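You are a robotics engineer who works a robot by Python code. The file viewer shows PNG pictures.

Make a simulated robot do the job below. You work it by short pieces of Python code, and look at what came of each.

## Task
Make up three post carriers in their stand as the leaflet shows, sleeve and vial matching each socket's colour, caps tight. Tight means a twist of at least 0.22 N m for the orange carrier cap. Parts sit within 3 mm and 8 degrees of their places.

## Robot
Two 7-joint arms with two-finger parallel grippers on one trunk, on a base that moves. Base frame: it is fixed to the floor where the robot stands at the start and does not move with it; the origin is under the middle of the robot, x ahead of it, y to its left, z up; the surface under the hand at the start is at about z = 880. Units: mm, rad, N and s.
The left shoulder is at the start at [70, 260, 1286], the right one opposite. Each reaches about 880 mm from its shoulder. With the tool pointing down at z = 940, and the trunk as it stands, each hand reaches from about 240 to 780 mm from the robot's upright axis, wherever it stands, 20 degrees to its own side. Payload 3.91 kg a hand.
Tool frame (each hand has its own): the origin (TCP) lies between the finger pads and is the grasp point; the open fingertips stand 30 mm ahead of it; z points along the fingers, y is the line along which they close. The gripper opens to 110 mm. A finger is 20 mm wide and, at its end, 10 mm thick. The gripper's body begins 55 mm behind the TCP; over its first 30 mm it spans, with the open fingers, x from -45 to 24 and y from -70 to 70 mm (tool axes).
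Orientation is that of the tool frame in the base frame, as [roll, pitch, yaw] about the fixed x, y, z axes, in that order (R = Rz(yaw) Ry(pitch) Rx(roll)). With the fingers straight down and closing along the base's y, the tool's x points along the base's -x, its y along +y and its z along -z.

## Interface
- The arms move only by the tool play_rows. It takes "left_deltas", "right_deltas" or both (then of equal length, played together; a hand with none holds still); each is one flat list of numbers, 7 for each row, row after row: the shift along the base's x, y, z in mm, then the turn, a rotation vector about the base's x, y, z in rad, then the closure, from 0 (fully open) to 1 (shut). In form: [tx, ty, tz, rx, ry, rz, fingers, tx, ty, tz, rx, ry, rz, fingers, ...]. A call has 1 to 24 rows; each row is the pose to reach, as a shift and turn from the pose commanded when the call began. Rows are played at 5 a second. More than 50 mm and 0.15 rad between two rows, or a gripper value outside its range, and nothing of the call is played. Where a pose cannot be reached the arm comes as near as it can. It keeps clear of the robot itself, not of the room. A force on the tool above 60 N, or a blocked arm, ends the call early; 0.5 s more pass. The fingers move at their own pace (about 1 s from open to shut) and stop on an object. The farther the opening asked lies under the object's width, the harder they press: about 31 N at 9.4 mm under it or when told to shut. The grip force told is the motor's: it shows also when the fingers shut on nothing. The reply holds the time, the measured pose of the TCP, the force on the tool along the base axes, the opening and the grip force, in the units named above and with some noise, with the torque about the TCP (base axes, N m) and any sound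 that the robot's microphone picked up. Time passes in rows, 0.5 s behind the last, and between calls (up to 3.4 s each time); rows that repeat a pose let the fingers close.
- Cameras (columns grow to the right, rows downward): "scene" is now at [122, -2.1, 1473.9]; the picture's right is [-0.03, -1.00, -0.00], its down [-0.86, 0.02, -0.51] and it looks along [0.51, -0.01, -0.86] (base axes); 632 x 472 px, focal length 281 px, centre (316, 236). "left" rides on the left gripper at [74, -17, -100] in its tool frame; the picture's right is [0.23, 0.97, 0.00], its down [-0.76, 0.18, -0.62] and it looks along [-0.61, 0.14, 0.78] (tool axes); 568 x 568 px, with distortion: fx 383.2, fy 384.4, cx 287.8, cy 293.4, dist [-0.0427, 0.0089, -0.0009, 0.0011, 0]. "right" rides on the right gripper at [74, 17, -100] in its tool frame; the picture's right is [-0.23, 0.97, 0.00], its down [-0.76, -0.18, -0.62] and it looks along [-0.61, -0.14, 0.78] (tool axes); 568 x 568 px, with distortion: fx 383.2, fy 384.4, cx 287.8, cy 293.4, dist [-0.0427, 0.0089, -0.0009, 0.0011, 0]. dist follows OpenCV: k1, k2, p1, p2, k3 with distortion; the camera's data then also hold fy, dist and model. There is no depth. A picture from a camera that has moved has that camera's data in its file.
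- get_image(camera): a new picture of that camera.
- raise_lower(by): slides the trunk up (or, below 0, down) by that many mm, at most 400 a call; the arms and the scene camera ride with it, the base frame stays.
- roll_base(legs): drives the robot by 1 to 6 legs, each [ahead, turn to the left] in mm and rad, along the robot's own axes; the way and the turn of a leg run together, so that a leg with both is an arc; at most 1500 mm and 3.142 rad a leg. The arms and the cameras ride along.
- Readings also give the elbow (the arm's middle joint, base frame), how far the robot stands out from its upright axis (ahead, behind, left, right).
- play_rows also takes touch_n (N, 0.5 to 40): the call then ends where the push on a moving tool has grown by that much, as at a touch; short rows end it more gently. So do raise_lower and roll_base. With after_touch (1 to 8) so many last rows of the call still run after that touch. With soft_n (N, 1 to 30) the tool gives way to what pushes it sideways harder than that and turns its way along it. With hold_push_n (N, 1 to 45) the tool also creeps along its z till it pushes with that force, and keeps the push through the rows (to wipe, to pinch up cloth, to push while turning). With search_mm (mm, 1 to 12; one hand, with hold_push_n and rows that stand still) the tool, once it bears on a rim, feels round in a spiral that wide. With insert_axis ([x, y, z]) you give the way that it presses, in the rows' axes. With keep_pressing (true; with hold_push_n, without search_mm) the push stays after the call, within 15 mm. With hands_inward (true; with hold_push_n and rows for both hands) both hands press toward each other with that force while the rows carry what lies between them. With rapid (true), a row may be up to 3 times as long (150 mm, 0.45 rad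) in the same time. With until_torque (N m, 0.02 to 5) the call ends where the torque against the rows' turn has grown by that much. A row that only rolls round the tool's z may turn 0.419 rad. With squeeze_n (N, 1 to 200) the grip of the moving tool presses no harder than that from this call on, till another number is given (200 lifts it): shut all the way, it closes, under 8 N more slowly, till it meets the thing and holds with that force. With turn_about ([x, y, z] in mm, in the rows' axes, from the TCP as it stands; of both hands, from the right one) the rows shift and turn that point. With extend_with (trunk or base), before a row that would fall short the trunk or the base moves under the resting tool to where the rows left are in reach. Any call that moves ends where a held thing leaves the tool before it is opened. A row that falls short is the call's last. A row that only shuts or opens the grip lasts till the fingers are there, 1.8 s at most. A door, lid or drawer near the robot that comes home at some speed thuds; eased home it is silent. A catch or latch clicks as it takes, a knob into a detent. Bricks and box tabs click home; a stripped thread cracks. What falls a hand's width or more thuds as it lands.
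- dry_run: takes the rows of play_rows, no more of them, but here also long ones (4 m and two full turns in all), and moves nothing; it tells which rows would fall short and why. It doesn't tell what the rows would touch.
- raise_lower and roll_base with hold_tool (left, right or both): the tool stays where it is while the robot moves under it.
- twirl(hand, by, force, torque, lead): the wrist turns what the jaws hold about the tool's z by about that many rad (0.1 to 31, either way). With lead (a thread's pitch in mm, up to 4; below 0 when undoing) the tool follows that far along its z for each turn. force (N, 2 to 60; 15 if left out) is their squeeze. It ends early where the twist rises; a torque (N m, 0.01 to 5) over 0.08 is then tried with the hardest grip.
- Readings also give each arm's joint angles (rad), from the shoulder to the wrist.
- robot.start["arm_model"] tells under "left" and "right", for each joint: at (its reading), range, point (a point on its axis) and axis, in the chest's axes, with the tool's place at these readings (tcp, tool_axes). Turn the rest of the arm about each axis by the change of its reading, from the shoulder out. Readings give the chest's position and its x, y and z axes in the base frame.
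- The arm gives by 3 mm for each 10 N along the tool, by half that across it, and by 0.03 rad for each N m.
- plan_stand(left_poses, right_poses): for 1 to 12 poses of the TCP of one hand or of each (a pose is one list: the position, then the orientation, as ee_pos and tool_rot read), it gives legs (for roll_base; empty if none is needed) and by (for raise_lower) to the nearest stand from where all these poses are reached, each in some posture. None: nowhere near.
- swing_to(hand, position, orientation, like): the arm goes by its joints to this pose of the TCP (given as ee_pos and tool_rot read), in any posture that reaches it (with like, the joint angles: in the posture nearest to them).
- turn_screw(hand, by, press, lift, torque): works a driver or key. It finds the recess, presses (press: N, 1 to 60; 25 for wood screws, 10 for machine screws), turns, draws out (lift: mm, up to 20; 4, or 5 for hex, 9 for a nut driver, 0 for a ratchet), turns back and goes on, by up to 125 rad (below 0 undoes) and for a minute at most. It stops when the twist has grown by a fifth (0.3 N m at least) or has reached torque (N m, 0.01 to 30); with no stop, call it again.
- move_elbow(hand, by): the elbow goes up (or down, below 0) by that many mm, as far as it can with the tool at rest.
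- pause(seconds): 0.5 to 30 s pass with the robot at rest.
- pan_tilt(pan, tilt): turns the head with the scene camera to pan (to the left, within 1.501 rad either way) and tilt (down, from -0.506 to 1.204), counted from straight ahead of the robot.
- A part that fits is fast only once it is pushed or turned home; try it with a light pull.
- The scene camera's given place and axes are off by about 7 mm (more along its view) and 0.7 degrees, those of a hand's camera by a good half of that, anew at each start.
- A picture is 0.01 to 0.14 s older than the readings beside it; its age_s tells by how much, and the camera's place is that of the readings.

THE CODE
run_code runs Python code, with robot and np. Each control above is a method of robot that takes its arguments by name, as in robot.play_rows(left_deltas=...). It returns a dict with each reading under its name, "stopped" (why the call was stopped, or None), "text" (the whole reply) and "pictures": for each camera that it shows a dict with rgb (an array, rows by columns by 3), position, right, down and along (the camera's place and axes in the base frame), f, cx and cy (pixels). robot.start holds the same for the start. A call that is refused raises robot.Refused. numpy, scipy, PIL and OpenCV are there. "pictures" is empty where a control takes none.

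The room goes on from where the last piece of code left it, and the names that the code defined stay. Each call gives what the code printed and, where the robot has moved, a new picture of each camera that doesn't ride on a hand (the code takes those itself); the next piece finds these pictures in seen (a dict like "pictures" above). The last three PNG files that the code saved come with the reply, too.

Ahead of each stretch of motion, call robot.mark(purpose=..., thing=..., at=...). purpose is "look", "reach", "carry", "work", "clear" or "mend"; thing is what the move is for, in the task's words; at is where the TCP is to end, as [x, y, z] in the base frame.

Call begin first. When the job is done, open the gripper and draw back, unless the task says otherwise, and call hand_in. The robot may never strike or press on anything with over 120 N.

Request:
begin()

```text
The code runs in /workdir/runs/start0.
clock: 0.0
left_ee_pos: [306.7, 76.6, 1200.3]
left_tool_rot: [3.141, 0.001, -3.14]
left_contact_force: [0.2, 0.5, -0.5]
left_wrist_torque: [-0.01, -0.01, 0.0]
left_width: 110.1
left_gripper_force: 0.1
left_joint angles: [2.046, 0.192, -1.3, 2.409, -1.429, 0.569, -2.389]
left_elbow: [403.5, 300.3, 1469.2]
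right_ee_pos: [336.2, -189.1, 1193.4]
right_tool_rot: [3.139, 0.002, -3.141]
right_contact_force: [-0.7, 0.8, 0.6]
right_wrist_torque: [0.02, 0.01, 0.01]
right_width: 110.1
right_gripper_force: 0.1
right_joint angles: [2.164, 0.564, -1.534, 2.51, -1.344, 0.572, -2.69]
right_elbow: [349.4, -435.9, 1476.0]
trunk travel left (down, up): [-796.0, 144.0]
robot x, y, heading: [1.1, 3.5, -0.004]
stands out: [486.0, 284.0, 382.0, 502.0]
chest position: [-0.3, -0.1, 1285.6]
chest axes: [[1.0, 0.0, -0.0002], [0.0, 1.0, 0.0001], [0.0002, -0.0001, 1.0]]
head pan, tilt: [-0.028, 1.031]
at 0 s; pictures: scene
```

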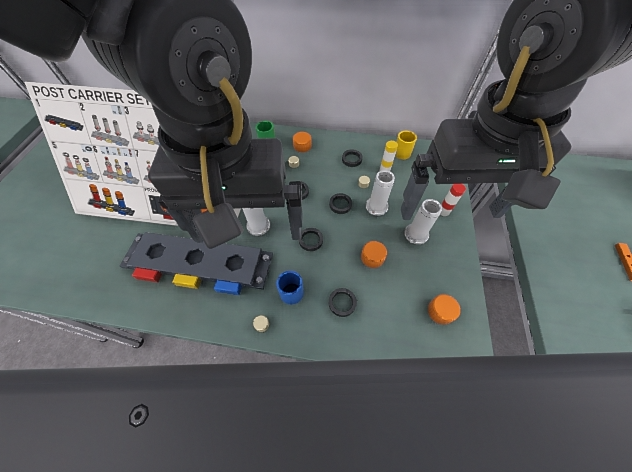

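```python
import numpy as np, cv2, json
from PIL import Image
print(robot.start.keys())
print(robot.start['arm_model'])
def grab(cam,name=None,scale=1):
    r=robot.get_image(camera=cam)
    p=r['pictures'][cam]
    if name:
        im=Image.fromarray(p['rgb'])
        if scale!=1: im=im.resize((int(im.width*scale),int(im.height*scale)),Image.LANCZOS)
        im.save(name)
    return p
S0=grab('scene','s0.png',2.5)
L0=grab('left','l0.png',2)
R0=grab('right','r0.png',2)
for p in (S0,L0,R0): print({k:v for k,v in p.items() if k!='rgb'})
```

```text
dict_keys(['stopped', 'text', 'clock', 'left_ee_pos', 'left_tool_rot', 'left_contact_force', 'left_wrist_torque', 'left_width', 'left_gripper_force', 'left_joint angles', 'left_elbow', 'right_ee_pos', 'right_tool_rot', 'right_contact_force', 'right_wrist_torque', 'right_width', 'right_gripper_force', 'right_joint angles', 'right_elbow', 'trunk travel left (down, up)', 'robot x, y, heading', 'stands out', 'chest position', 'chest axes', 'head pan, tilt', 'pictures', 'arm_model'])
{'left': {'at': [2.04518, 0.19234, -1.29975, 2.40925, -1.42977, 0.56968, -2.38883], 'range': [[-1.15192, 2.96706], [-0.40143, 2.56563], [-2.56563, 2.56563], [0.03491, 2.51327], [-1.46608, 1.46608], [-2.00713, 2.00713], [-3.00197, 3.00197]], 'point': [[69.8, 187.9, 0.1], [69.8, 260.2, 0.1], [168.9, 281.9, 51.0], [401.5, 303.3, 179.8], [276.3, 105.7, 169.1], [306.8, 77.1, 103.9], [306.8, 77.0, 48.9]], 'axis': [[0.0, -1.0, 0.0001], [-0.4569, 0.0001, 0.8895], [-0.8731, -0.1912, -0.4485], [0.4857, -0.2629, -0.8336], [-0.6147, 0.5753, -0.5396], [0.6836, 0.7299, -0.0004], [0.0001, 0.0005, 1.0]], 'slides': [False, False, False, False, False, False, False], 'tcp': [306.8, 77.0, -86.1], 'tool_axes': [[-1.0, -0.0002, 0.0001], [-0.0002, 1.0, -0.0005], [-0.0001, -0.0005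, -1.0]]}, 'right': {'at': [2.16368, 0.56409, -1.53484, 2.50978, -1.3446, 0.57212, -2.69008], 'range': [[-1.15192, 2.96706], [-0.40143, 2.56563], [-2.56563, 2.56563], [0.03491, 2.51327], [-1.46608, 1.46608], [-2.00713, 2.00713], [-3.00197, 3.00197]], 'point': [[69.8, -187.7, 0.1], [69.8, -260.1, 0.1], [149.4, -320.8, 53.7], [348.1, -436.2, 189.0], [298.3, -209.0, 162.5], [336.2, -190.5, 97.4], [336.3, -190.4, 42.4]], 'axis': [[0.0, -1.0, 0.0001], [0.5589, -0.0001, -0.8292], [0.7007, -0.5346, 0.4724], [-0.5745, -0.0303, 0.8179], [0.7552, 0.3657, 0.544], [-0.4364, 0.8997, 0.0011], [0.0022, 0.0022, -1.0]], 'slides': [False, False, False, False, False, False, False], 'tcp': [336.6, -190.1, -92.6], 'tool_axes': [[-1.0, -0.0002, -0.0022], [-0.0002, 1.0, 0.0022], [0.0022, 0.0022, -1.0]]}}
{'position': array([ 122. ,   -2.1, 1473.9]), 'right': array([-2.710e-02, -9.996e-01, -1.000e-04]), 'down': array([-0.8582,  0.0233, -0.5127]), 'along': array([ 0.5125, -0.0138, -0.8586]), 'f': 281.3, 'cx': 316.0, 'cy': 236.0, 'age_s': 0.118}
{'position': array([ 232.3,   59.4, 1300.4]), 'right': array([-0.2267,  0.974 , -0.0016]), 'down': array([0.7613, 0.1782, 0.6233]), 'along': array([ 0.6074,  0.1401, -0.782 ]), 'f': 383.2, 'cx': 287.8, 'cy': 293.4, 'fy': 384.4, 'dist': array([-0.0427,  0.0089, -0.0009,  0.0011,  0.    ]), 'model': 'radial', 'age_s': 0.134}
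{'position': array([ 261.7, -173.6, 1294.3]), 'right': array([0.2265, 0.974 , 0.0039]), 'down': array([ 0.7606, -0.1794,  0.6238]), 'along': array([ 0.6083, -0.1383, -0.7815]), 'f': 383.2, 'cx': 287.8, 'cy': 293.4, 'fy': 384.4, 'dist': array([-0.0427,  0.0089, -0.0009,  0.0011,  0.    ]), 'model': 'radial', 'age_s': 0.126}
at 0 s; pictures: s0.png, l0.png, r0.png
```

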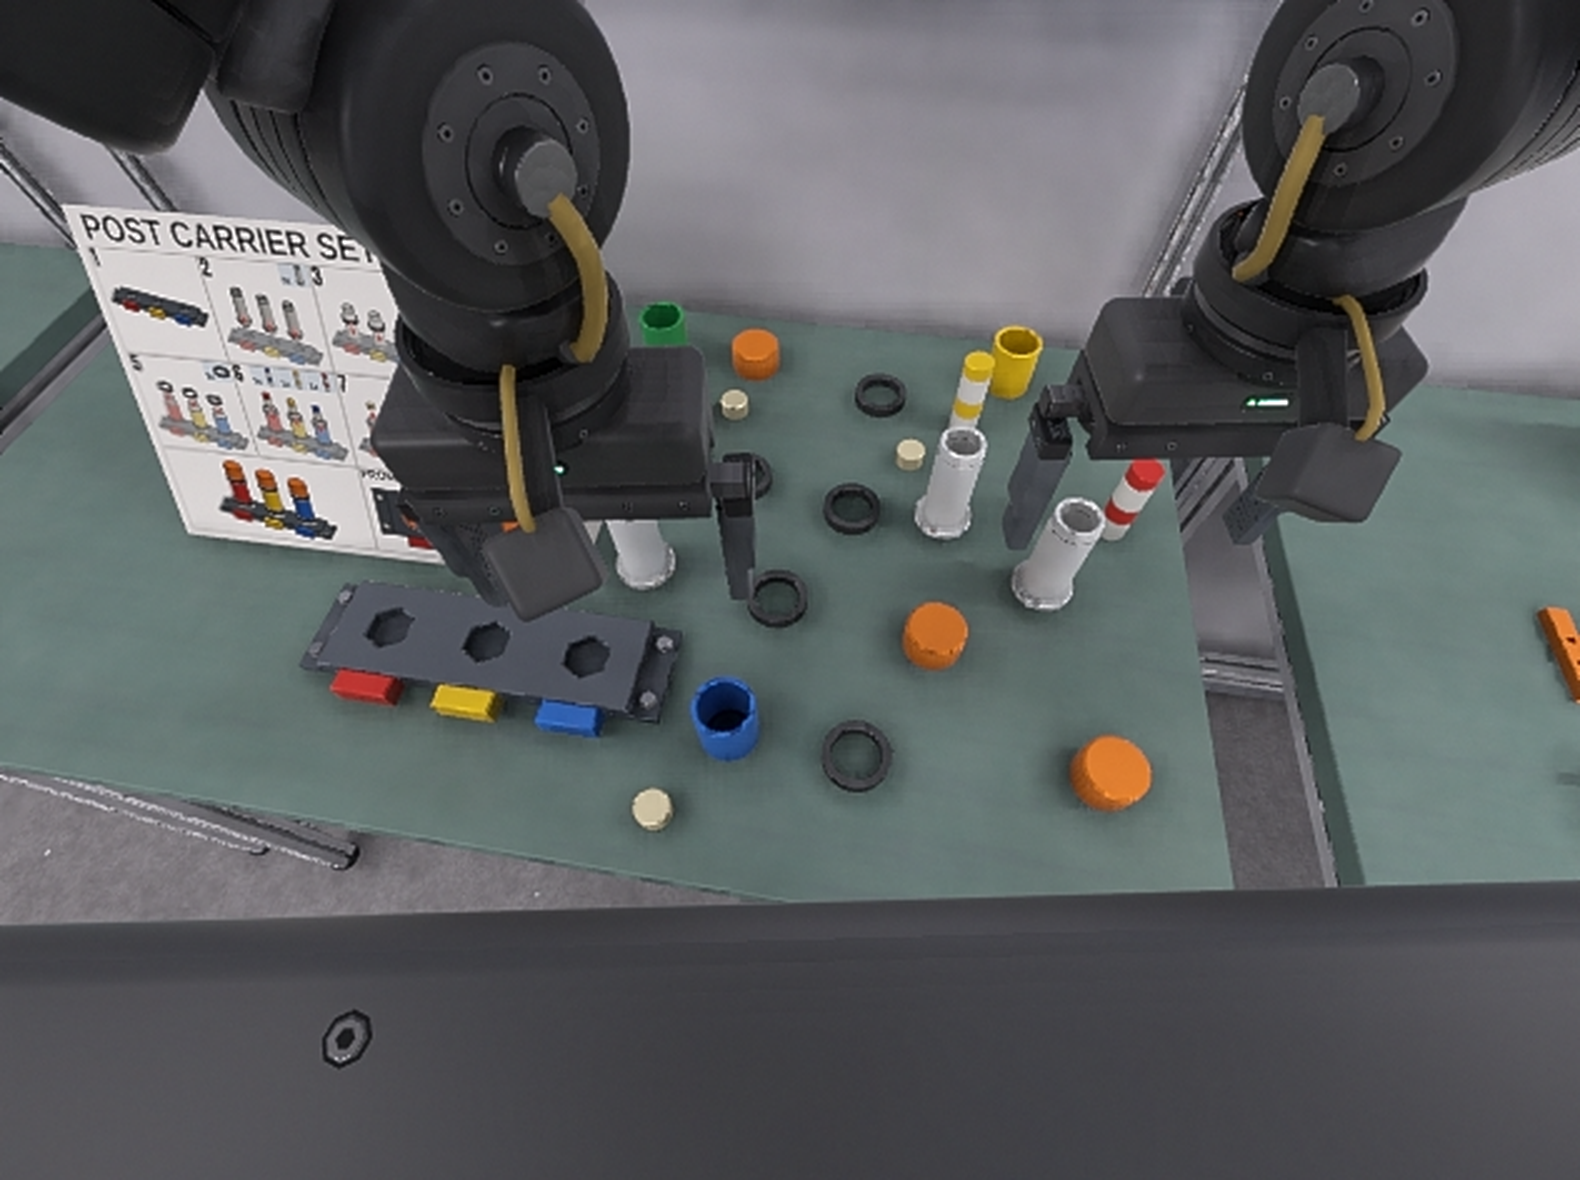

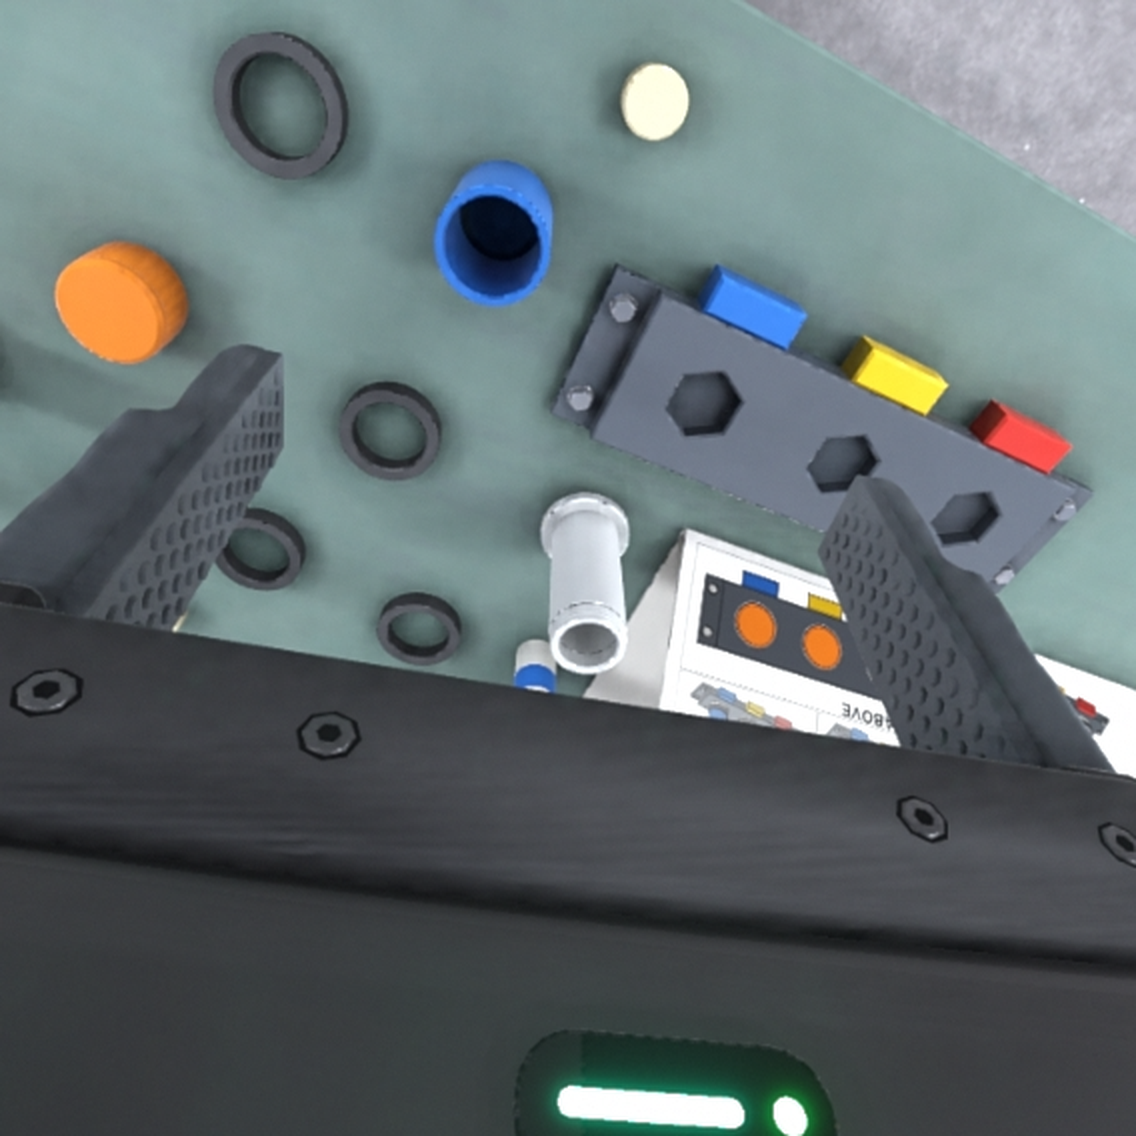

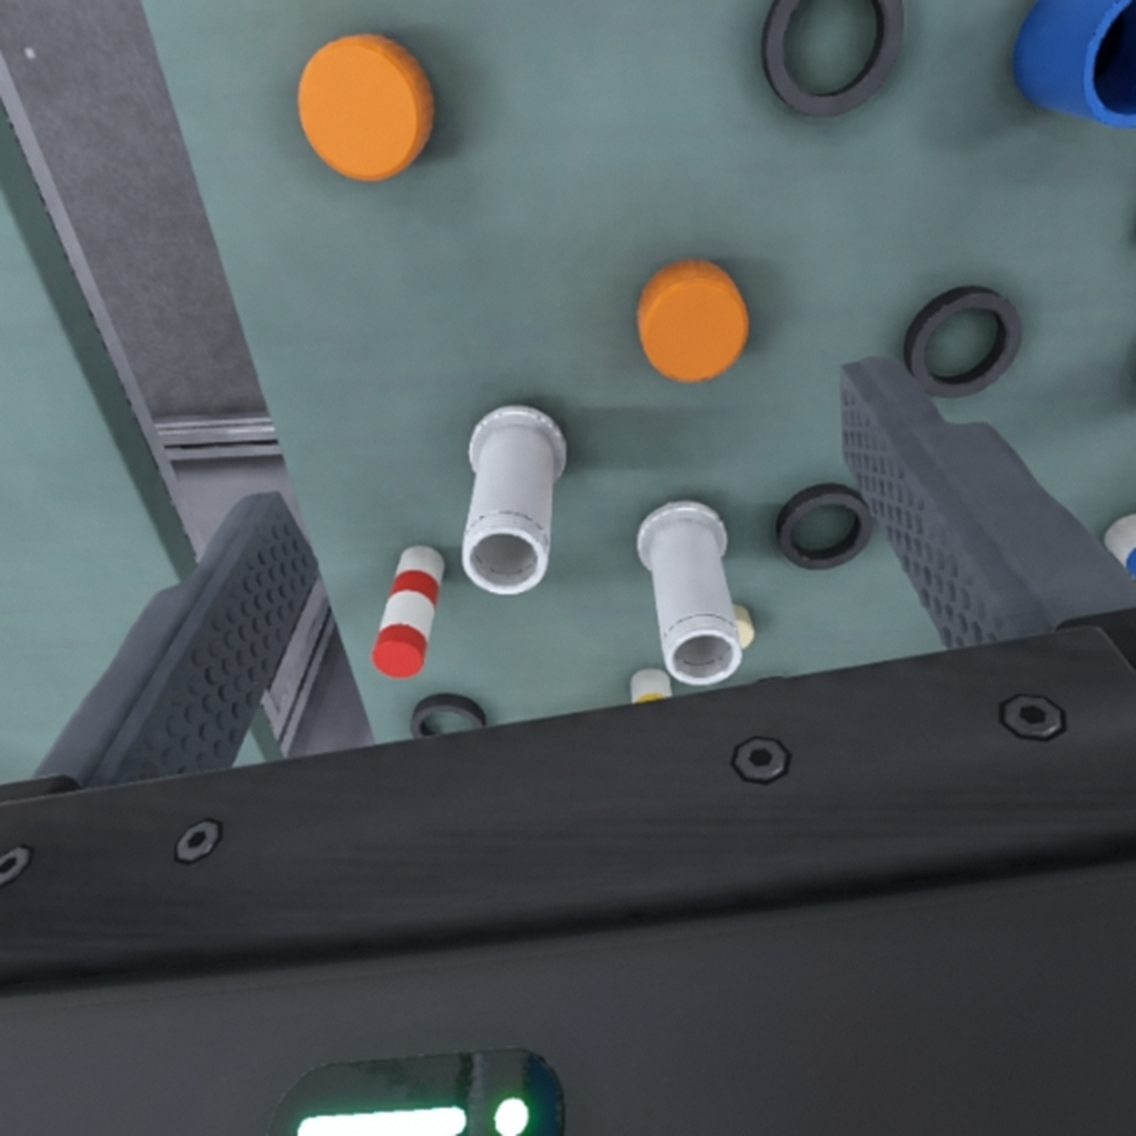

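```python
from scipy.spatial.transform import Rotation as Rot
np.set_printoptions(precision=1,suppress=True,linewidth=160)
def Kof(p): return np.array([[p['f'],0,p['cx']],[0,p.get('fy',p['f']),p['cy']],[0,0,1.]])
def Rc(p): 
    M=np.stack([p['right'],p['down'],p['along']],1)
    u,s,vt=np.linalg.svd(M); return u@vt
def ray(p,u,v):
    if 'dist' in p:
        x,y=cv2.undistortPoints(np.array([[[u,v]]],float),Kof(p),np.array(p['dist'],float))[0,0]
    else:
        x,y=(u-p['cx'])/p['f'],(v-p['cy'])/p['f']
    d=Rc(p)@np.array([x,y,1.]); return np.array(p['position'],float),d/np.linalg.norm(d)
def onz(p,u,v,z):
    o,d=ray(p,u,v); return o+d*(z-o[2])/d[2]
def proj(p,X):
    X=np.atleast_2d(np.array(X,float))
    c=(X-p['position'])@Rc(p)
    x=c[:,0]/c[:,2]; y=c[:,1]/c[:,2]
    if 'dist' in p:
        k1,k2,p1,p2,k3=p['dist']; r2=x*x+y*y; f=1+k1*r2+k2*r2*r2+k3*r2**3
        x,y=x*f+2*p1*x*y+p2*(r2+2*x*x), y*f+p1*(r2+2*y*y)+2*p2*x*y
    return np.stack([p['f']*x+p['cx'],p.get('fy',p['f'])*y+p['cy']],1)
def tri(*obs):
    A=np.zeros((3,3));b=np.zeros(3);rs=[]
    for p,u,v in obs:
        o,d=ray(p,u,v);M=np.eye(3)-np.outer(d,d);A+=M;b+=M@o;rs.append((o,M))
    X=np.linalg.solve(A,b)
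    return X,[round(float(np.linalg.norm(M@(X-o))),1) for o,M in rs]
def crop(p,box,name,sc=5):
    im=Image.fromarray(p['rgb'] if isinstance(p,dict) else p).crop(box); im=im.resize((im.width*sc,im.height*sc),Image.LANCZOS); im.save(name)
s=lambda u,v:(S0,u/2.5-.5,v/2.5-.5); l=lambda u,v:(L0,u/2-.5,v/2-.5); r_=lambda u,v:(R0,u/2-.5,v/2-.5)
print('ring near',tri(s(856,753),l(281,105),r_(833,38)))
print('ring2',tri(s(777,597),l(390,433),r_(963,343)))
print('ring3',tri(s(852,506),l(259,551),r_(824,530)))
print('cap mid',tri(s(935,628),l(109,307),r_(692,333)))
print('cap near',tri(s(1114,767),r_(360,110)))
print('plug',tri(s(652,805),l(655,102)))
print('blue top',tri(s(725,706),l(493,247)))
print('tube1 top',tri(s(1080,519),r_(505,559)))
print('tube2 top',tri(s(962,442),r_(703,657)))
print('sock b',tri(s(586,656),l(705,403)))
print('sock y',tri(s(486,641),l(843,463)))
print('sock r',tri(s(389,626),l(966,518)))
print('red vial',tri(s(1146,471),r_(398,658)))
print('leaf BL',onz(*s(188,533),880),'BR',onz(*l(686,531),880))
crop(S0,(15,70,215,240),'a.png',7)
```

```text
ring near (array([306.2, -64.8, 888.8]), [4.0, 1.3, 2.7])
ring2 (array([462.3,   0. , 889.3]), [3.2, 1.4, 2.8])
ring3 (array([570.1, -79.3, 889.1]), [2.9, 1.1, 2.1])
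cap mid (array([ 413.8, -144.5,  909.5]), [5.0, 2.9, 2.4])
cap near (array([ 283.8, -271.5,  909.1]), [2.8, 2.8])
plug (array([262.6, 101.1, 921. ]), [1.2, 1.2])
blue top (array([326.6,  44.1, 959.1]), [0.3, 0.3])
tube1 top (array([ 473.6, -257.5,  991.1]), [1.3, 1.3])
tube2 top (array([ 566.3, -171.1,  987.5]), [1.6, 1.6])
sock b (array([372.6, 155.5, 960.5]), [1.2, 1.2])
sock y (array([414.3, 263.1, 906.1]), [2.5, 2.5])
sock r (array([441.2, 366.6, 888.7]), [2.2, 2.2])
red vial (array([ 555.8, -353.3,  954.5]), [0.9, 0.9])
leaf BL [563.7 610.5 880. ] BR [495.6 194.4 880. ]
at 0 s; pictures: a.png
```

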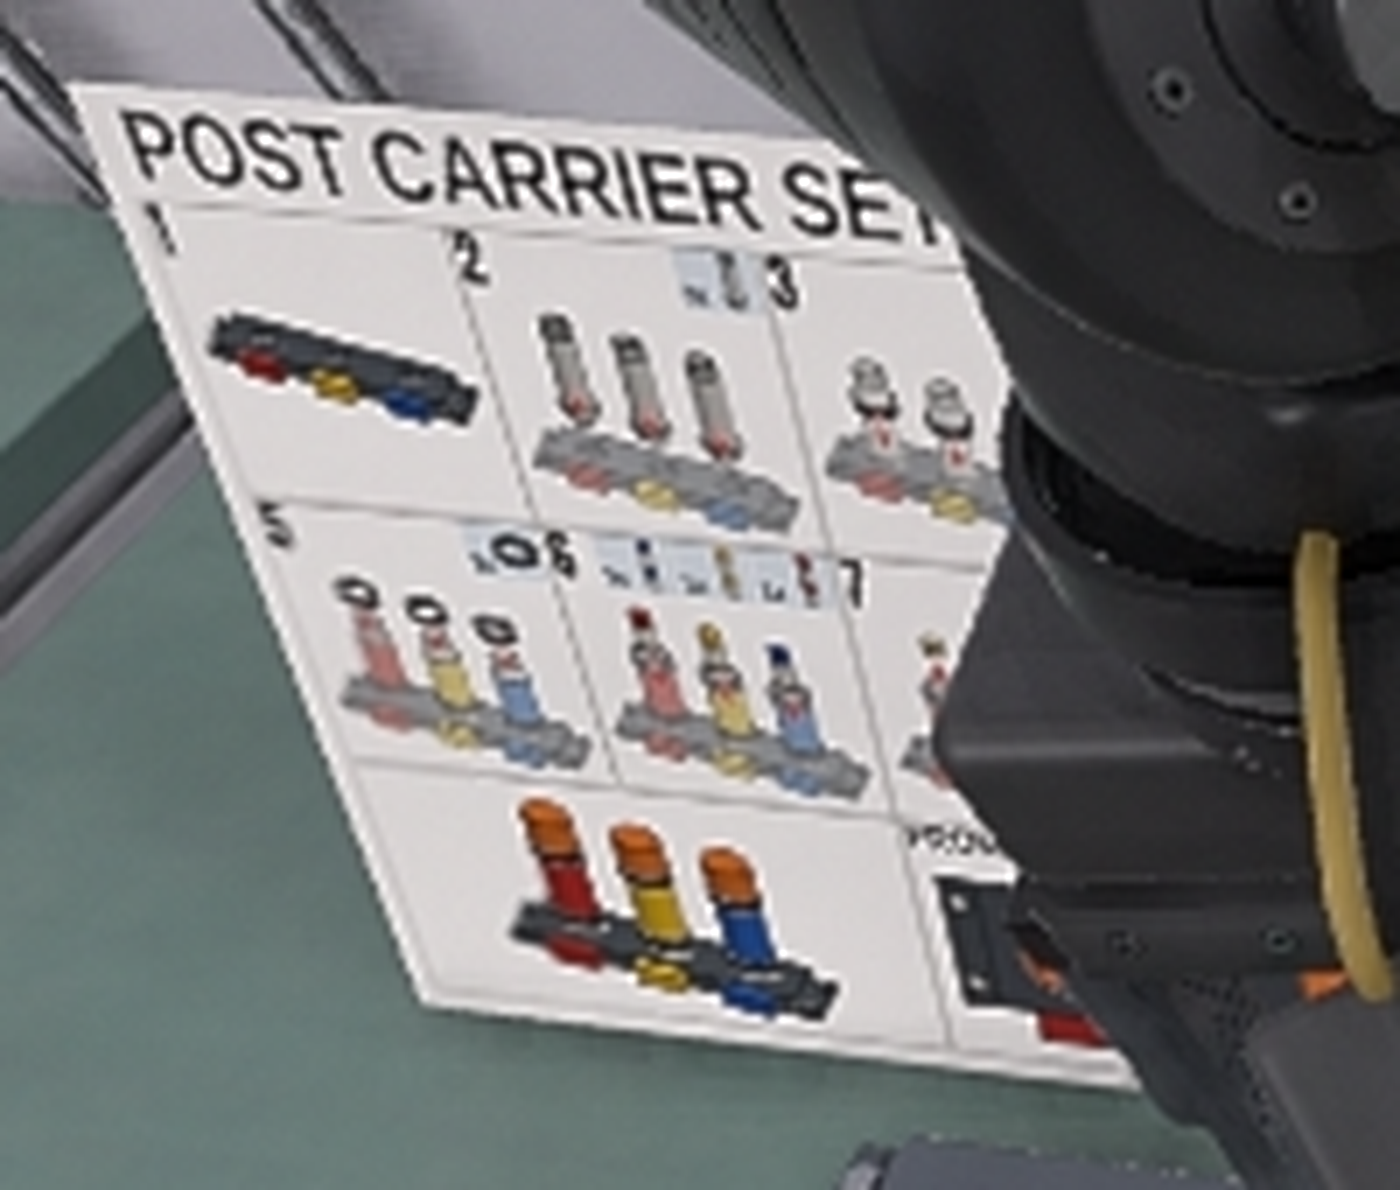

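```python
BL=onz(*s(188,533),880); BR=onz(*l(686,531),880)
e=(BL-BR)/np.linalg.norm(BL-BR)
o,d=ray(*s(66,205)); TL=o+d*((BL-o)@e)/(d@e); print(TL,TL-BL,np.linalg.norm(TL-BL),np.linalg.norm(BL-BR))
up=(TL-BL)/np.linalg.norm(TL-BL); n=np.cross(up,e); print(up*100,n*100)
C=(BR+TL)/2; print(C)
CAM={'left':dict(pos=np.array([74,-17,-100.])),'right':dict(pos=np.array([74,17,-100.]))}
def Rof(rpy): return Rot.from_euler('xyz',rpy).as_matrix()
st=robot.start
for h,p in (('left',L0),('right',R0)):
    R=Rof(st[h+'_tool_rot']); CAM[h]['R']=R.T@Rc(p); print(R.T@(p['position']-st[h+'_ee_pos']), CAM[h]['R'].T*100)
def fakecam(h,pos,R):
    p={k:v for k,v in (L0 if h=='left' else R0).items() if k!='rgb'}
    M=R@CAM[h]['R']; p.update(position=np.array(pos)+R@CAM[h]['pos'],right=M[:,0],down=M[:,1],along=M[:,2]); return p
RD=np.diag([-1,1,-1.])
TR=BR+TL-BL
for pos,pit,yaw in [((400,380,1120),-0.55,-0.3),((380,400,1130),-0.6,-0.3),((390,420,1120),-0.65,-0.35),((390,400,1140),-0.6,-0.4)]:
    R=Rot.from_rotvec([0,0,yaw]).as_matrix()@Rot.from_rotvec([0,pit,0]).as_matrix()@RD
    print(pos,proj(fakecam('left',pos,R),[BL,BR,TR,TL]).round().tolist(), (np.array(pos)+R@[0,0,30]-BL)@n)
```

```text
[ 714.4  585.9 1136.2] [150.7 -24.7 256.2] 298.2387352546938 421.63801198278844
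[50.5 -8.3 85.9] [-84.8  13.9  51.2]
[ 605.   390.1 1008.1]
[  74.3  -17.  -100.2] [[ 22.5  97.4   0.2]
 [-76.2  17.7 -62.2]
 [-60.7  13.9  78.3]]
[  74.3   15.8 -101. ] [[-22.7  97.4  -0.1]
 [-76.2 -17.8 -62.3]
 [-60.7 -14.1  78.2]]
(400, 380, 1120) [[598.0, 123.0], [121.0, 56.0], [104.0, 380.0], [519.0, 433.0]] 203.2368360994606
(380, 400, 1130) [[571.0, 116.0], [115.0, 50.0], [104.0, 356.0], [490.0, 409.0]] 227.4307301264893
(390, 420, 1120) [[583.0, 93.0], [97.0, 41.0], [101.0, 350.0], [492.0, 405.0]] 216.1468370850105
(390, 400, 1140) [[611.0, 80.0], [135.0, 52.0], [134.0, 352.0], [533.0, 401.0]] 224.34697663149151
at 0 s; pictures: none, as the robot has not moved
```

```python
for pos,pit,yaw in [((390,400,1140),-0.8,-0.4),((390,420,1140),-0.8,-0.45),((385,410,1160),-0.75,-0.45),((385,400,1150),-0.8,-0.35),((400,410,1140),-0.85,-0.4)]:
    R=Rot.from_rotvec([0,0,yaw]).as_matrix()@Rot.from_rotvec([0,pit,0]).as_matrix()@RD
    pc=fakecam('left',pos,R)
    print(pos,pc['position'],proj(pc,[BL,BR,TR,TL]).round().tolist(), (np.array(pos)+R@[0,0,30]-BL)@n)
    rv=Rot.from_matrix(R@Rof(st['left_tool_rot']).T).as_rotvec()
    print(robot.dry_run(left_deltas=[*(np.array(pos)-st['left_ee_pos']),*rv,0])['text'])
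```

```text
(390, 400, 1140) [ 269.8  432.4 1156.6] [[680.0, 11.0], [132.0, -32.0], [147.0, 294.0], [535.0, 357.0]] 222.4989243045325
left hand would fall short: row 1 (row 1: joint 4 at its end (1 is at the shoulder); short by 298.0 mm and 0.785 rad; the last pose is in reach with the trunk moved by 50.0 mm; with extend_with the robot looks for a place from which the rows are in reach)
(390, 420, 1140) [ 271.6  458.3 1156.6] [[671.0, -0.0], [126.0, -18.0], [148.0, 295.0], [534.0, 356.0]] 225.5118375451807
left hand would fall short: row 1 (row 1: joint 4 at its end (1 is at the shoulder); short by 321.0 mm and 0.82 rad; another posture of the arm reaches the last pose; with extend_with the robot looks for a place from which the rows are in reach)
(385, 410, 1160) [ 267.5  447.9 1182.7] [[662.0, 1.0], [145.0, -11.0], [159.0, 294.0], [543.0, 349.0]] 238.95105295978664
left hand would fall short: row 1 (row 1: joint 4 at its end (1 is at the shoulder); short by 303.0 mm and 0.768 rad; another posture of the arm reaches the last pose; with extend_with the robot looks for a place from which the rows are in reach)
(385, 400, 1150) [ 263.4  426.3 1166.6] [[651.0, 17.0], [125.0, -48.0], [136.0, 283.0], [514.0, 345.0]] 231.66310043759478
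left hand would fall short: row 1 (row 1: joint 4 at its end (1 is at the shoulder); short by 296.0 mm and 0.768 rad; the last pose is in reach with the trunk moved by -100.0 mm; with extend_with the robot looks for a place from which the rows are in reach)
(400, 410, 1140) [ 279.2  442.6 1150.4] [[696.0, -21.0], [112.0, -67.0], [137.0, 278.0], [529.0, 344.0]] 215.12343870172313
left hand would fall short: row 1 (row 1: joint 4 at its end (1 is at the shoulder); short by 314.0 mm and 0.838 rad; another posture of the arm reaches the last pose; with extend_with the robot looks for a place from which the rows are in reach)
at 0 s; pictures: scene
```

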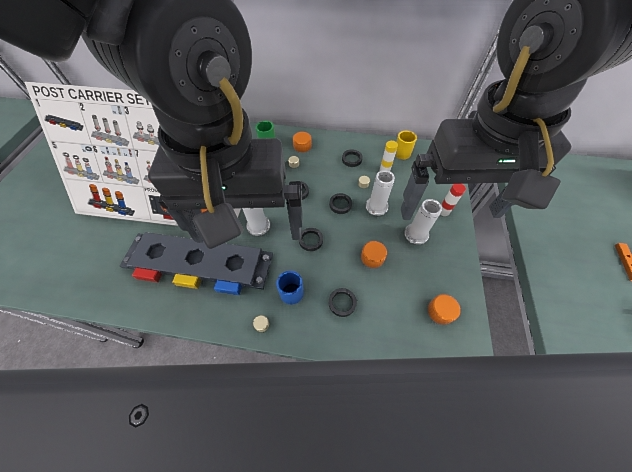

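```python
from scipy.optimize import least_squares
AM=robot.start['arm_model']
def fk(h,q,chest=np.array([0,0,1285.6]),full=False):
    m=AM[h]; R=np.eye(3); t=np.zeros(3); pts=[]
    for i in range(7):
        a=np.array(m['axis'][i]); a=a/np.linalg.norm(a); p=np.array(m['point'][i])
        pts.append(R@p+t+chest)
        Ri=Rot.from_rotvec(a*(q[i]-m['at'][i])).as_matrix()
        t=t+R@(p-Ri@p); R=R@Ri
    P=R@np.array(m['tcp'])+t+chest; RR=R@np.array(m['tool_axes']).T
    return (P,RR,pts) if full else (P,RR)
def ik(h,pos,R,q0,chest=np.array([0,0,1285.6]),w=1.0):
    rg=np.array(AM[h]['range']); q0=np.clip(q0,rg[:,0]+.021,rg[:,1]-.021)
    def f(q):
        P,RR=fk(h,q,chest); return np.r_[P-pos,Rot.from_matrix(RR@R.T).as_rotvec()*300,(q-q0)*w]
    r=least_squares(f,q0,bounds=(rg[:,0]+.02,rg[:,1]-.02)); e=f(r.x)
    return r.x,np.linalg.norm(e[:3]),np.linalg.norm(e[3:6])/300
for nm,uv,z in [('green',(662,320),945),('cap far',(755,345),908),('plug far',(734,400),897),('ring far',(880,392),889),('yellow sl',(1017,343),945),('plug mid',(910,450),897),('y vial',(979,362),965),('sock r',(389,626),908),('sock y',(486,641),908),('sock b',(586,656),908),('tube3 base',(645,565),890)]:
    print(nm,onz(*s(*uv),z))
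ql=np.array(st['left_joint angles'])
def Rpy(pit,yaw): return Rot.from_rotvec([0,0,yaw]).as_matrix()@Rot.from_rotvec([0,pit,0]).as_matrix()@RD
for pos,pit,yaw in [((440,400,1140),-0.6,-0.4),((440,420,1170),-0.6,-0.45),((450,420,1200),-0.55,-0.45),((470,420,1170),-0.6,-0.45),((450,450,1170),-0.65,-0.55),((440,480,1170),-0.65,-0.65)]:
    R=Rpy(pit,yaw)
    pc=fakecam('left',pos,R)
    print(pos,pc['position'],proj(pc,[BL,BR,TR,TL]).round().tolist(), (np.array(pos)+R@[0,0,30]-BL)@n)
    print(ik('left',np.array(pos),R,ql))
    rv=Rot.from_matrix(R@Rof(st['left_tool_rot']).T).as_rotvec()
    print(robot.dry_run(left_deltas=[*(np.array(pos)-st['left_ee_pos']),*rv,0])['text'])
```

```text
green [801.2 126.7 945. ]
cap far [800.7  22.5 908. ]
plug far [722.2  47.  897. ]
ring far [ 738.8 -122.3  889. ]
yellow sl [ 751.7 -269.8  945. ]
plug mid [ 641.4 -145.1  897. ]
y vial [ 699.8 -214.3  965. ]
sock r [432.9 355.9 908. ]
sock y [415.2 264.6 908. ]
sock b [397.8 172.9 908. ]
tube3 base [504.7 132.3 890. ]
(440, 400, 1140) [ 325.1  430.1 1180.8] [[650.0, 23.0], [100.0, -2.0], [105.0, 342.0], [555.0, 398.0]] 181.9642710825842
(array([ 2.1,  0.7, -2.1,  2.5, -1.4, -0.5, -3. ]), np.float64(97.5175703476916), np.float64(0.45203605357522453))
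left hand would fall short: row 1 (row 1: joint 3, 4 at its end (1 is at the shoulder); short by 277.0 mm and 0.559 rad; another posture of the arm reaches the last pose; with extend_with the robot looks for a place from which the rows are in reach)
(440, 420, 1170) [ 326.8  455.8 1210.8] [[629.0, -17.0], [102.0, -10.0], [113.0, 315.0], [548.0, 362.0]] 200.28951523989144
(array([ 2.2,  0.7, -2.1,  2.5, -1.4, -0.4, -3. ]), np.float64(112.66383056504796), np.float64(0.5248458530533998))
left hand would fall short: row 1 (row 1: joint 3, 4 at its end (1 is at the shoulder); short by 289.0 mm and 0.576 rad; another posture of the arm reaches the last pose; with extend_with the robot looks for a place from which the rows are in reach)
(450, 420, 1200) [ 338.7  454.9 1246.6] [[609.0, -35.0], [107.0, -21.0], [111.0, 299.0], [548.0, 336.0]] 207.79530598789552
(array([ 2.3,  0.7, -2. ,  2.5, -1.4, -0.2, -3. ]), np.float64(114.95983806595508), np.float64(0.5303347077015902))
left hand would fall short: row 1 (row 1: joint 3, 4 at its end (1 is at the shoulder); short by 257.0 mm and 0.506 rad; another posture of the arm reaches the last pose; with extend_with the robot looks for a place from which the rows are in reach)
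(470, 420, 1170) [ 356.8  455.8 1210.8] [[654.0, -66.0], [78.0, -47.0], [92.0, 307.0], [562.0, 356.0]] 174.85989191054708
(array([ 2.2,  0.7, -2.1,  2.5, -1.4, -0.5, -3. ]), np.float64(106.31342915017419), np.float64(0.5226114309709995))
left hand would fall short: row 1 (row 1: joint 3, 4 at its end (1 is at the shoulder); short by 277.0 mm and 0.541 rad; another posture of the arm reaches the last pose; with extend_with the robot looks for a place from which the rows are in reach)
(450, 450, 1170) [ 339.3  497.9 1204.8] [[639.0, -79.0], [91.0, -10.0], [120.0, 305.0], [555.0, 347.0]] 195.93652115911593
(array([ 2.1,  0.7, -2.3,  2.5, -1.4, -0.7, -3. ]), np.float64(128.81313992429085), np.float64(0.6298325640960603))
left hand would fall short: row 1 (row 1: joint 3, 4 at its end (1 is at the shoulder); short by 317.0 mm and 0.681 rad; another posture of the arm reaches the last pose; with extend_with the robot looks for a place from which the rows are in reach)
(440, 480, 1170) [ 334.6  538.7 1204.8] [[606.0, -76.0], [104.0, 33.0], [140.0, 314.0], [551.0, 347.0]] 209.23316080988533
(array([ 2. ,  0.6, -2.5,  2.5, -1.4, -1.2, -3. ]), np.float64(149.81297328030894), np.float64(0.7172380294170377))
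left hand would fall short: row 1 (row 1: joint 3, 4 at its end (1 is at the shoulder); short by 343.0 mm and 0.75 rad; another posture of the arm reaches the last pose; with extend_with the robot looks for a place from which the rows are in reach)
at 0 s; pictures: scene
```

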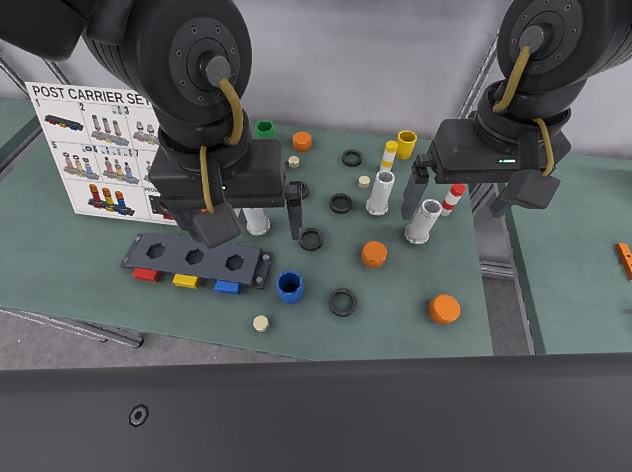

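```python
import itertools,time
from matplotlib.path import Path as MP
```

```text
Traceback (most recent call last):
  File "code6", line 3, in <module>
    from matplotlib.path import Path as MP
ModuleNotFoundError: No module named 'matplotlib'
at 0 s; pictures: none, as the robot has not moved
```

```python
import time
visL=np.array([(0,0),(568,0),(568,380),(470,270),(430,236),(408,275),(450,372),(92,315),(143,222),(142,175),(110,170),(0,270)],np.int32)
mask=np.zeros((568,568),np.uint8); cv2.fillPoly(mask,[visL],1)
G=np.array([BR+a*(BL-BR)+b*(TL-BL) for a in np.linspace(0.02,.98,9) for b in np.linspace(0.3,0.9,5)])
rng=np.random.default_rng(0); res=[]
t0=time.time()
for i in range(40000):
    pos=rng.uniform([280,50,1020],[520,450,1280]); pit=rng.uniform(-1.0,0); yaw=rng.uniform(-0.6,1.0)
    R=Rpy(pit,yaw); W=pos-190*R[:,2]
    if np.linalg.norm(W-[70,260,1286])<305: continue
    if (pos+R@[0,0,30]-BL)@n<120: continue
    pc=fakecam('left',pos,R); uv=proj(pc,G)
    ok=(uv>0).all(1)&(uv<567).all(1); ui=np.clip(uv,0,567).astype(int); ok&=mask[ui[:,1],ui[:,0]]>0
    if ok.mean()<0.93: continue
    ar=cv2.contourArea(cv2.convexHull(uv.astype(np.float32)))
    res.append((ar*ok.mean()**4,ok.mean(),pos,pit,yaw))
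res.sort(key=lambda x:-x[0]); print(len(res),time.time()-t0)
c=0
for a,okm,pos,pit,yaw in res[:150]:
    q,ep,er=ik('left',pos,Rpy(pit,yaw),ql)
    if ep<1.5:
        print(int(a),round(okm,2),pos,round(pit,2),round(yaw,2),np.round(q,2).tolist()); c+=1
        if c>12:break
```

```text
887 11.46407699584961
60000 0.93 [ 455.5  321.8 1252.7] -0.47 0.36 [2.49, 0.76, -1.98, 2.33, -1.45, 0.19, -2.89]
58328 0.96 [ 430.3  331.3 1253.1] -0.42 0.34 [2.54, 0.81, -1.98, 2.39, -1.45, 0.27, -2.91]
57914 0.93 [ 490.2  236.6 1185.7] -0.52 0.64 [2.27, 0.37, -2.01, 2.23, -1.45, 0.07, -2.35]
56570 0.93 [ 504.4  221.8 1182.1] -0.56 0.67 [2.26, 0.29, -2.04, 2.16, -1.45, 0.05, -2.31]
55862 0.96 [ 468.7  196.2 1127.1] -0.84 0.75 [2.21, -0.13, -2.24, 2.32, -1.45, -0.07, -1.71]
55160 0.96 [ 445.   287.6 1245.1] -0.38 0.54 [2.46, 0.63, -1.95, 2.3, -1.45, 0.31, -2.64]
53964 0.96 [ 470.2  201.2 1139.2] -0.67 0.79 [2.21, 0.07, -2.12, 2.28, -1.45, 0.01, -1.89]
53175 0.93 [ 503.1  193.  1168.3] -0.77 0.82 [2.28, -0.01, -2.19, 2.14, -1.45, 0.05, -1.97]
52681 0.93 [ 439.7  297.4 1245.5] -0.45 0.44 [2.48, 0.67, -1.95, 2.39, -1.45, 0.24, -2.67]
51529 0.93 [ 459.6  268.9 1253.1] -0.46 0.59 [2.47, 0.52, -1.98, 2.27, -1.45, 0.27, -2.53]
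50939 0.96 [ 488.8  286.8 1279.5] -0.29 0.49 [2.47, 0.6, -2.01, 2.0, -1.45, 0.42, -2.96]
50669 0.93 [ 453.4  262.9 1250.4] -0.5 0.57 [2.47, 0.5, -1.96, 2.33, -1.45, 0.24, -2.48]
50635 0.93 [ 468.1  265.7 1252.9] -0.44 0.58 [2.45, 0.52, -1.97, 2.22, -1.45, 0.27, -2.58]
at 0 s; pictures: none, as the robot has not moved
```

```python
from scipy.spatial.transform import Slerp
ST=dict(robot.start); CL={'left':0.,'right':0.}
CMD={h:[np.array(ST[h+'_ee_pos'],float),Rof(ST[h+'_tool_rot'])] for h in ('left','right')}
def upd(r):
    global ST
    ST={**ST,**{k:v for k,v in r.items() if k!='pictures'}}; return r
def P(h): return np.array(ST[h+'_ee_pos'],float)
def RM(h): return Rof(ST[h+'_tool_rot'])
def sync(h): CMD[h]=[P(h),RM(h)]
def show(h):
    R=RM(h); yaw=np.arctan2(-R[1,0],-R[0,0])
    print(h,'pos',P(h),'cmd',CMD[h][0],'yaw %.3f'%yaw,'z',np.round(R[:,2],3).tolist(),'F',ST[h+'_contact_force'],'T',ST[h+'_wrist_torque'],'w',ST[h+'_width'],'gf',ST[h+'_gripper_force'],'q',np.round(ST[h+'_joint angles'],2).tolist(),'stopped',ST.get('stopped'))
def path(h,wps,v=40,w=0.12,n=None,ease=True):
    """wps: list of (pos,R,closure); returns list of (pos,R,cl) rows along a corner-rounded path"""
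    pts=[(CMD[h][0],CMD[h][1],CL[h])]+[(np.array(p,float),R,c) for p,R,c in wps]
    L=[max(np.linalg.norm(b[0]-a[0])/v,Rot.from_matrix(b[1]@a[1].T).magnitude()/w,1e-3) for a,b in zip(pts,pts[1:])]
    cum=np.r_[0,np.cumsum(L)]; T=cum[-1]
    if n is None: n=max(1,int(np.ceil(T+(1.5 if ease and T>1.2 else 0))))
    if ease and n>=4:
        wt=np.ones(n); wt[0]=.55; wt[-1]=.35; wt[-2]=.75; ts=np.cumsum(wt)/wt.sum()*T
    else: ts=np.arange(1,n+1)/n*T
    rows=[]
    for t in ts:
        i=min(np.searchsorted(cum,t-1e-9)-1,len(L)-1); i=max(i,0); f=min(1,(t-cum[i])/L[i]); a,b=pts[i],pts[i+1]
        R=Rot.from_rotvec(Rot.from_matrix(b[1]@a[1].T).as_rotvec()*f).as_matrix()@a[1]
        rows.append((a[0]+f*(b[0]-a[0]),R,a[2]+f*(b[2]-a[2])))
    return rows
def flat(h,rows):
    out=[]
    for p,R,c in rows: out+=[*(p-CMD[h][0]),*Rot.from_matrix(R@CMD[h][1].T).as_rotvec(),float(np.clip(c,0,1))]
    return [float(x) for x in out]
def dry(h,rows):
    out=[]
    return robot.dry_run(**{h+'_deltas':flat(h,rows[:24])})['text']
def play(rowsd,verbose=True,**kw):
    n=max(len(r) for r in rowsd.values())
    rowsd={h:list(r)+[r[-1]]*(n-len(r)) for h,r in rowsd.items()}
    for i in range(0,n,24):
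        ch={h:r[i:i+24] for h,r in rowsd.items()}
        r=upd(robot.play_rows(**{h+'_deltas':flat(h,c) for h,c in ch.items()},**kw))
        for h,c in ch.items():
            CL[h]=c[-1][2]
            if r['stopped'] or 'hold_push_n' in kw or 'soft_n' in kw or 'short' in r['text']: sync(h)
            else: CMD[h]=[c[-1][0].copy(),c[-1][1].copy()]
        if r['stopped'] or 'short' in r['text']: print(r['text']); break
    if verbose:
        for h in rowsd: show(h)
    return r
tgt=np.array([488,236,1182.]); Rt=Rpy(-0.54,0.64)
rows=path('left',[((430,130,1190),Rpy(-0.2,0.35),0),(tgt,Rt,0)])
print(len(rows),dry('left',rows))
```

```text
9 every row is in reach
at 0 s; pictures: scene
```

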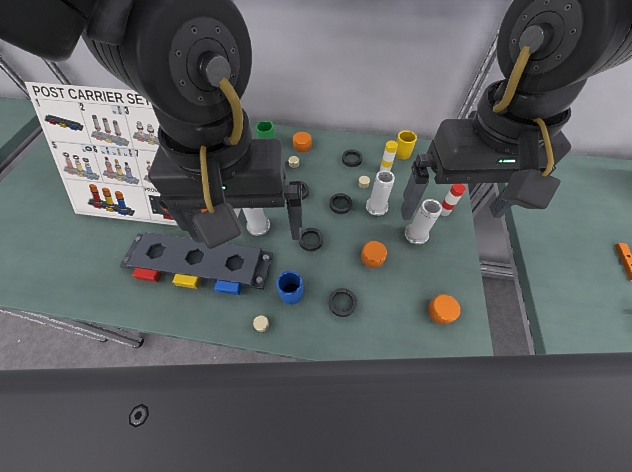

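```python
robot.mark(purpose='look',thing='leaflet',at=tgt.tolist())
r=play({'left':rows}); print(r['text'])
L1=grab('left'); S1=grab('scene','s1.png',2.5)
Image.fromarray(L1['rgb'][::-1,::-1]).resize((1420,1420),Image.LANCZOS).save('l1.png')
def rect(p,W=1680,H=1190):
    a,b=np.meshgrid(np.linspace(-.03,1.03,W),np.linspace(1.03,-.03,H))
    X=BL+a[...,None]*(BR-BL)+b[...,None]*(TL-BL); uv=proj(p,X.reshape(-1,3)).reshape(H,W,2).astype(np.float32)
    return cv2.remap(p['rgb'],uv[...,0],uv[...,1],cv2.INTER_CUBIC)
Image.fromarray(rect(L1)).save('leaf.png')
```

```text
left pos [ 488.3  237.5 1182. ] cmd [ 488.  236. 1182.] yaw 0.639 z [0.408, 0.302, -0.861] F [-0.1, 0.2, 0.3] T [-0.02, 0.02, 0.0] w 110.1 gf 0.0 q [2.37, 0.31, -2.18, 2.25, -1.28, 0.05, -2.32] stopped None
clock: 2.4
left_ee_pos: [488.3, 237.5, 1182.0]
left_tool_rot: [-3.141, 0.533, -2.503]
left_contact_force: [-0.1, 0.2, 0.3]
left_wrist_torque: [-0.02, 0.02, 0.0]
left_width: 110.1
left_gripper_force: 0.0
left_joint angles: [2.37, 0.307, -2.182, 2.25, -1.276, 0.054, -2.32]
left_elbow: [339.4, 352.4, 1539.3]
right_ee_pos: [336.2, -189.4, 1193.2]
right_tool_rot: [3.139, 0.002, -3.141]
right_contact_force: [-0.8, -0.2, -0.7]
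right_wrist_torque: [0.0, -0.02, -0.01]
right_width: 110.1
right_gripper_force: 0.0
right_joint angles: [2.162, 0.564, -1.536, 2.51, -1.346, 0.571, -2.691]
right_elbow: [349.4, -435.9, 1476.0]
left joints allow a turn about the tool's z of: [0.698, -5.236]
trunk travel left (down, up): [-796.0, 144.0]
robot x, y, heading: [1.1, 3.5, -0.004]
stands out: [546.0, 284.0, 428.0, 502.0]
chest position: [-0.5, -0.3, 1285.7]
chest axes: [[1.0, 0.0, 0.0], [0.0, 1.0, 0.0002], [0.0, -0.0002, 1.0]]
head pan, tilt: [-0.028, 1.031]
at 2 s; pictures: scene, s1.png, l1.png, leaf.png
```

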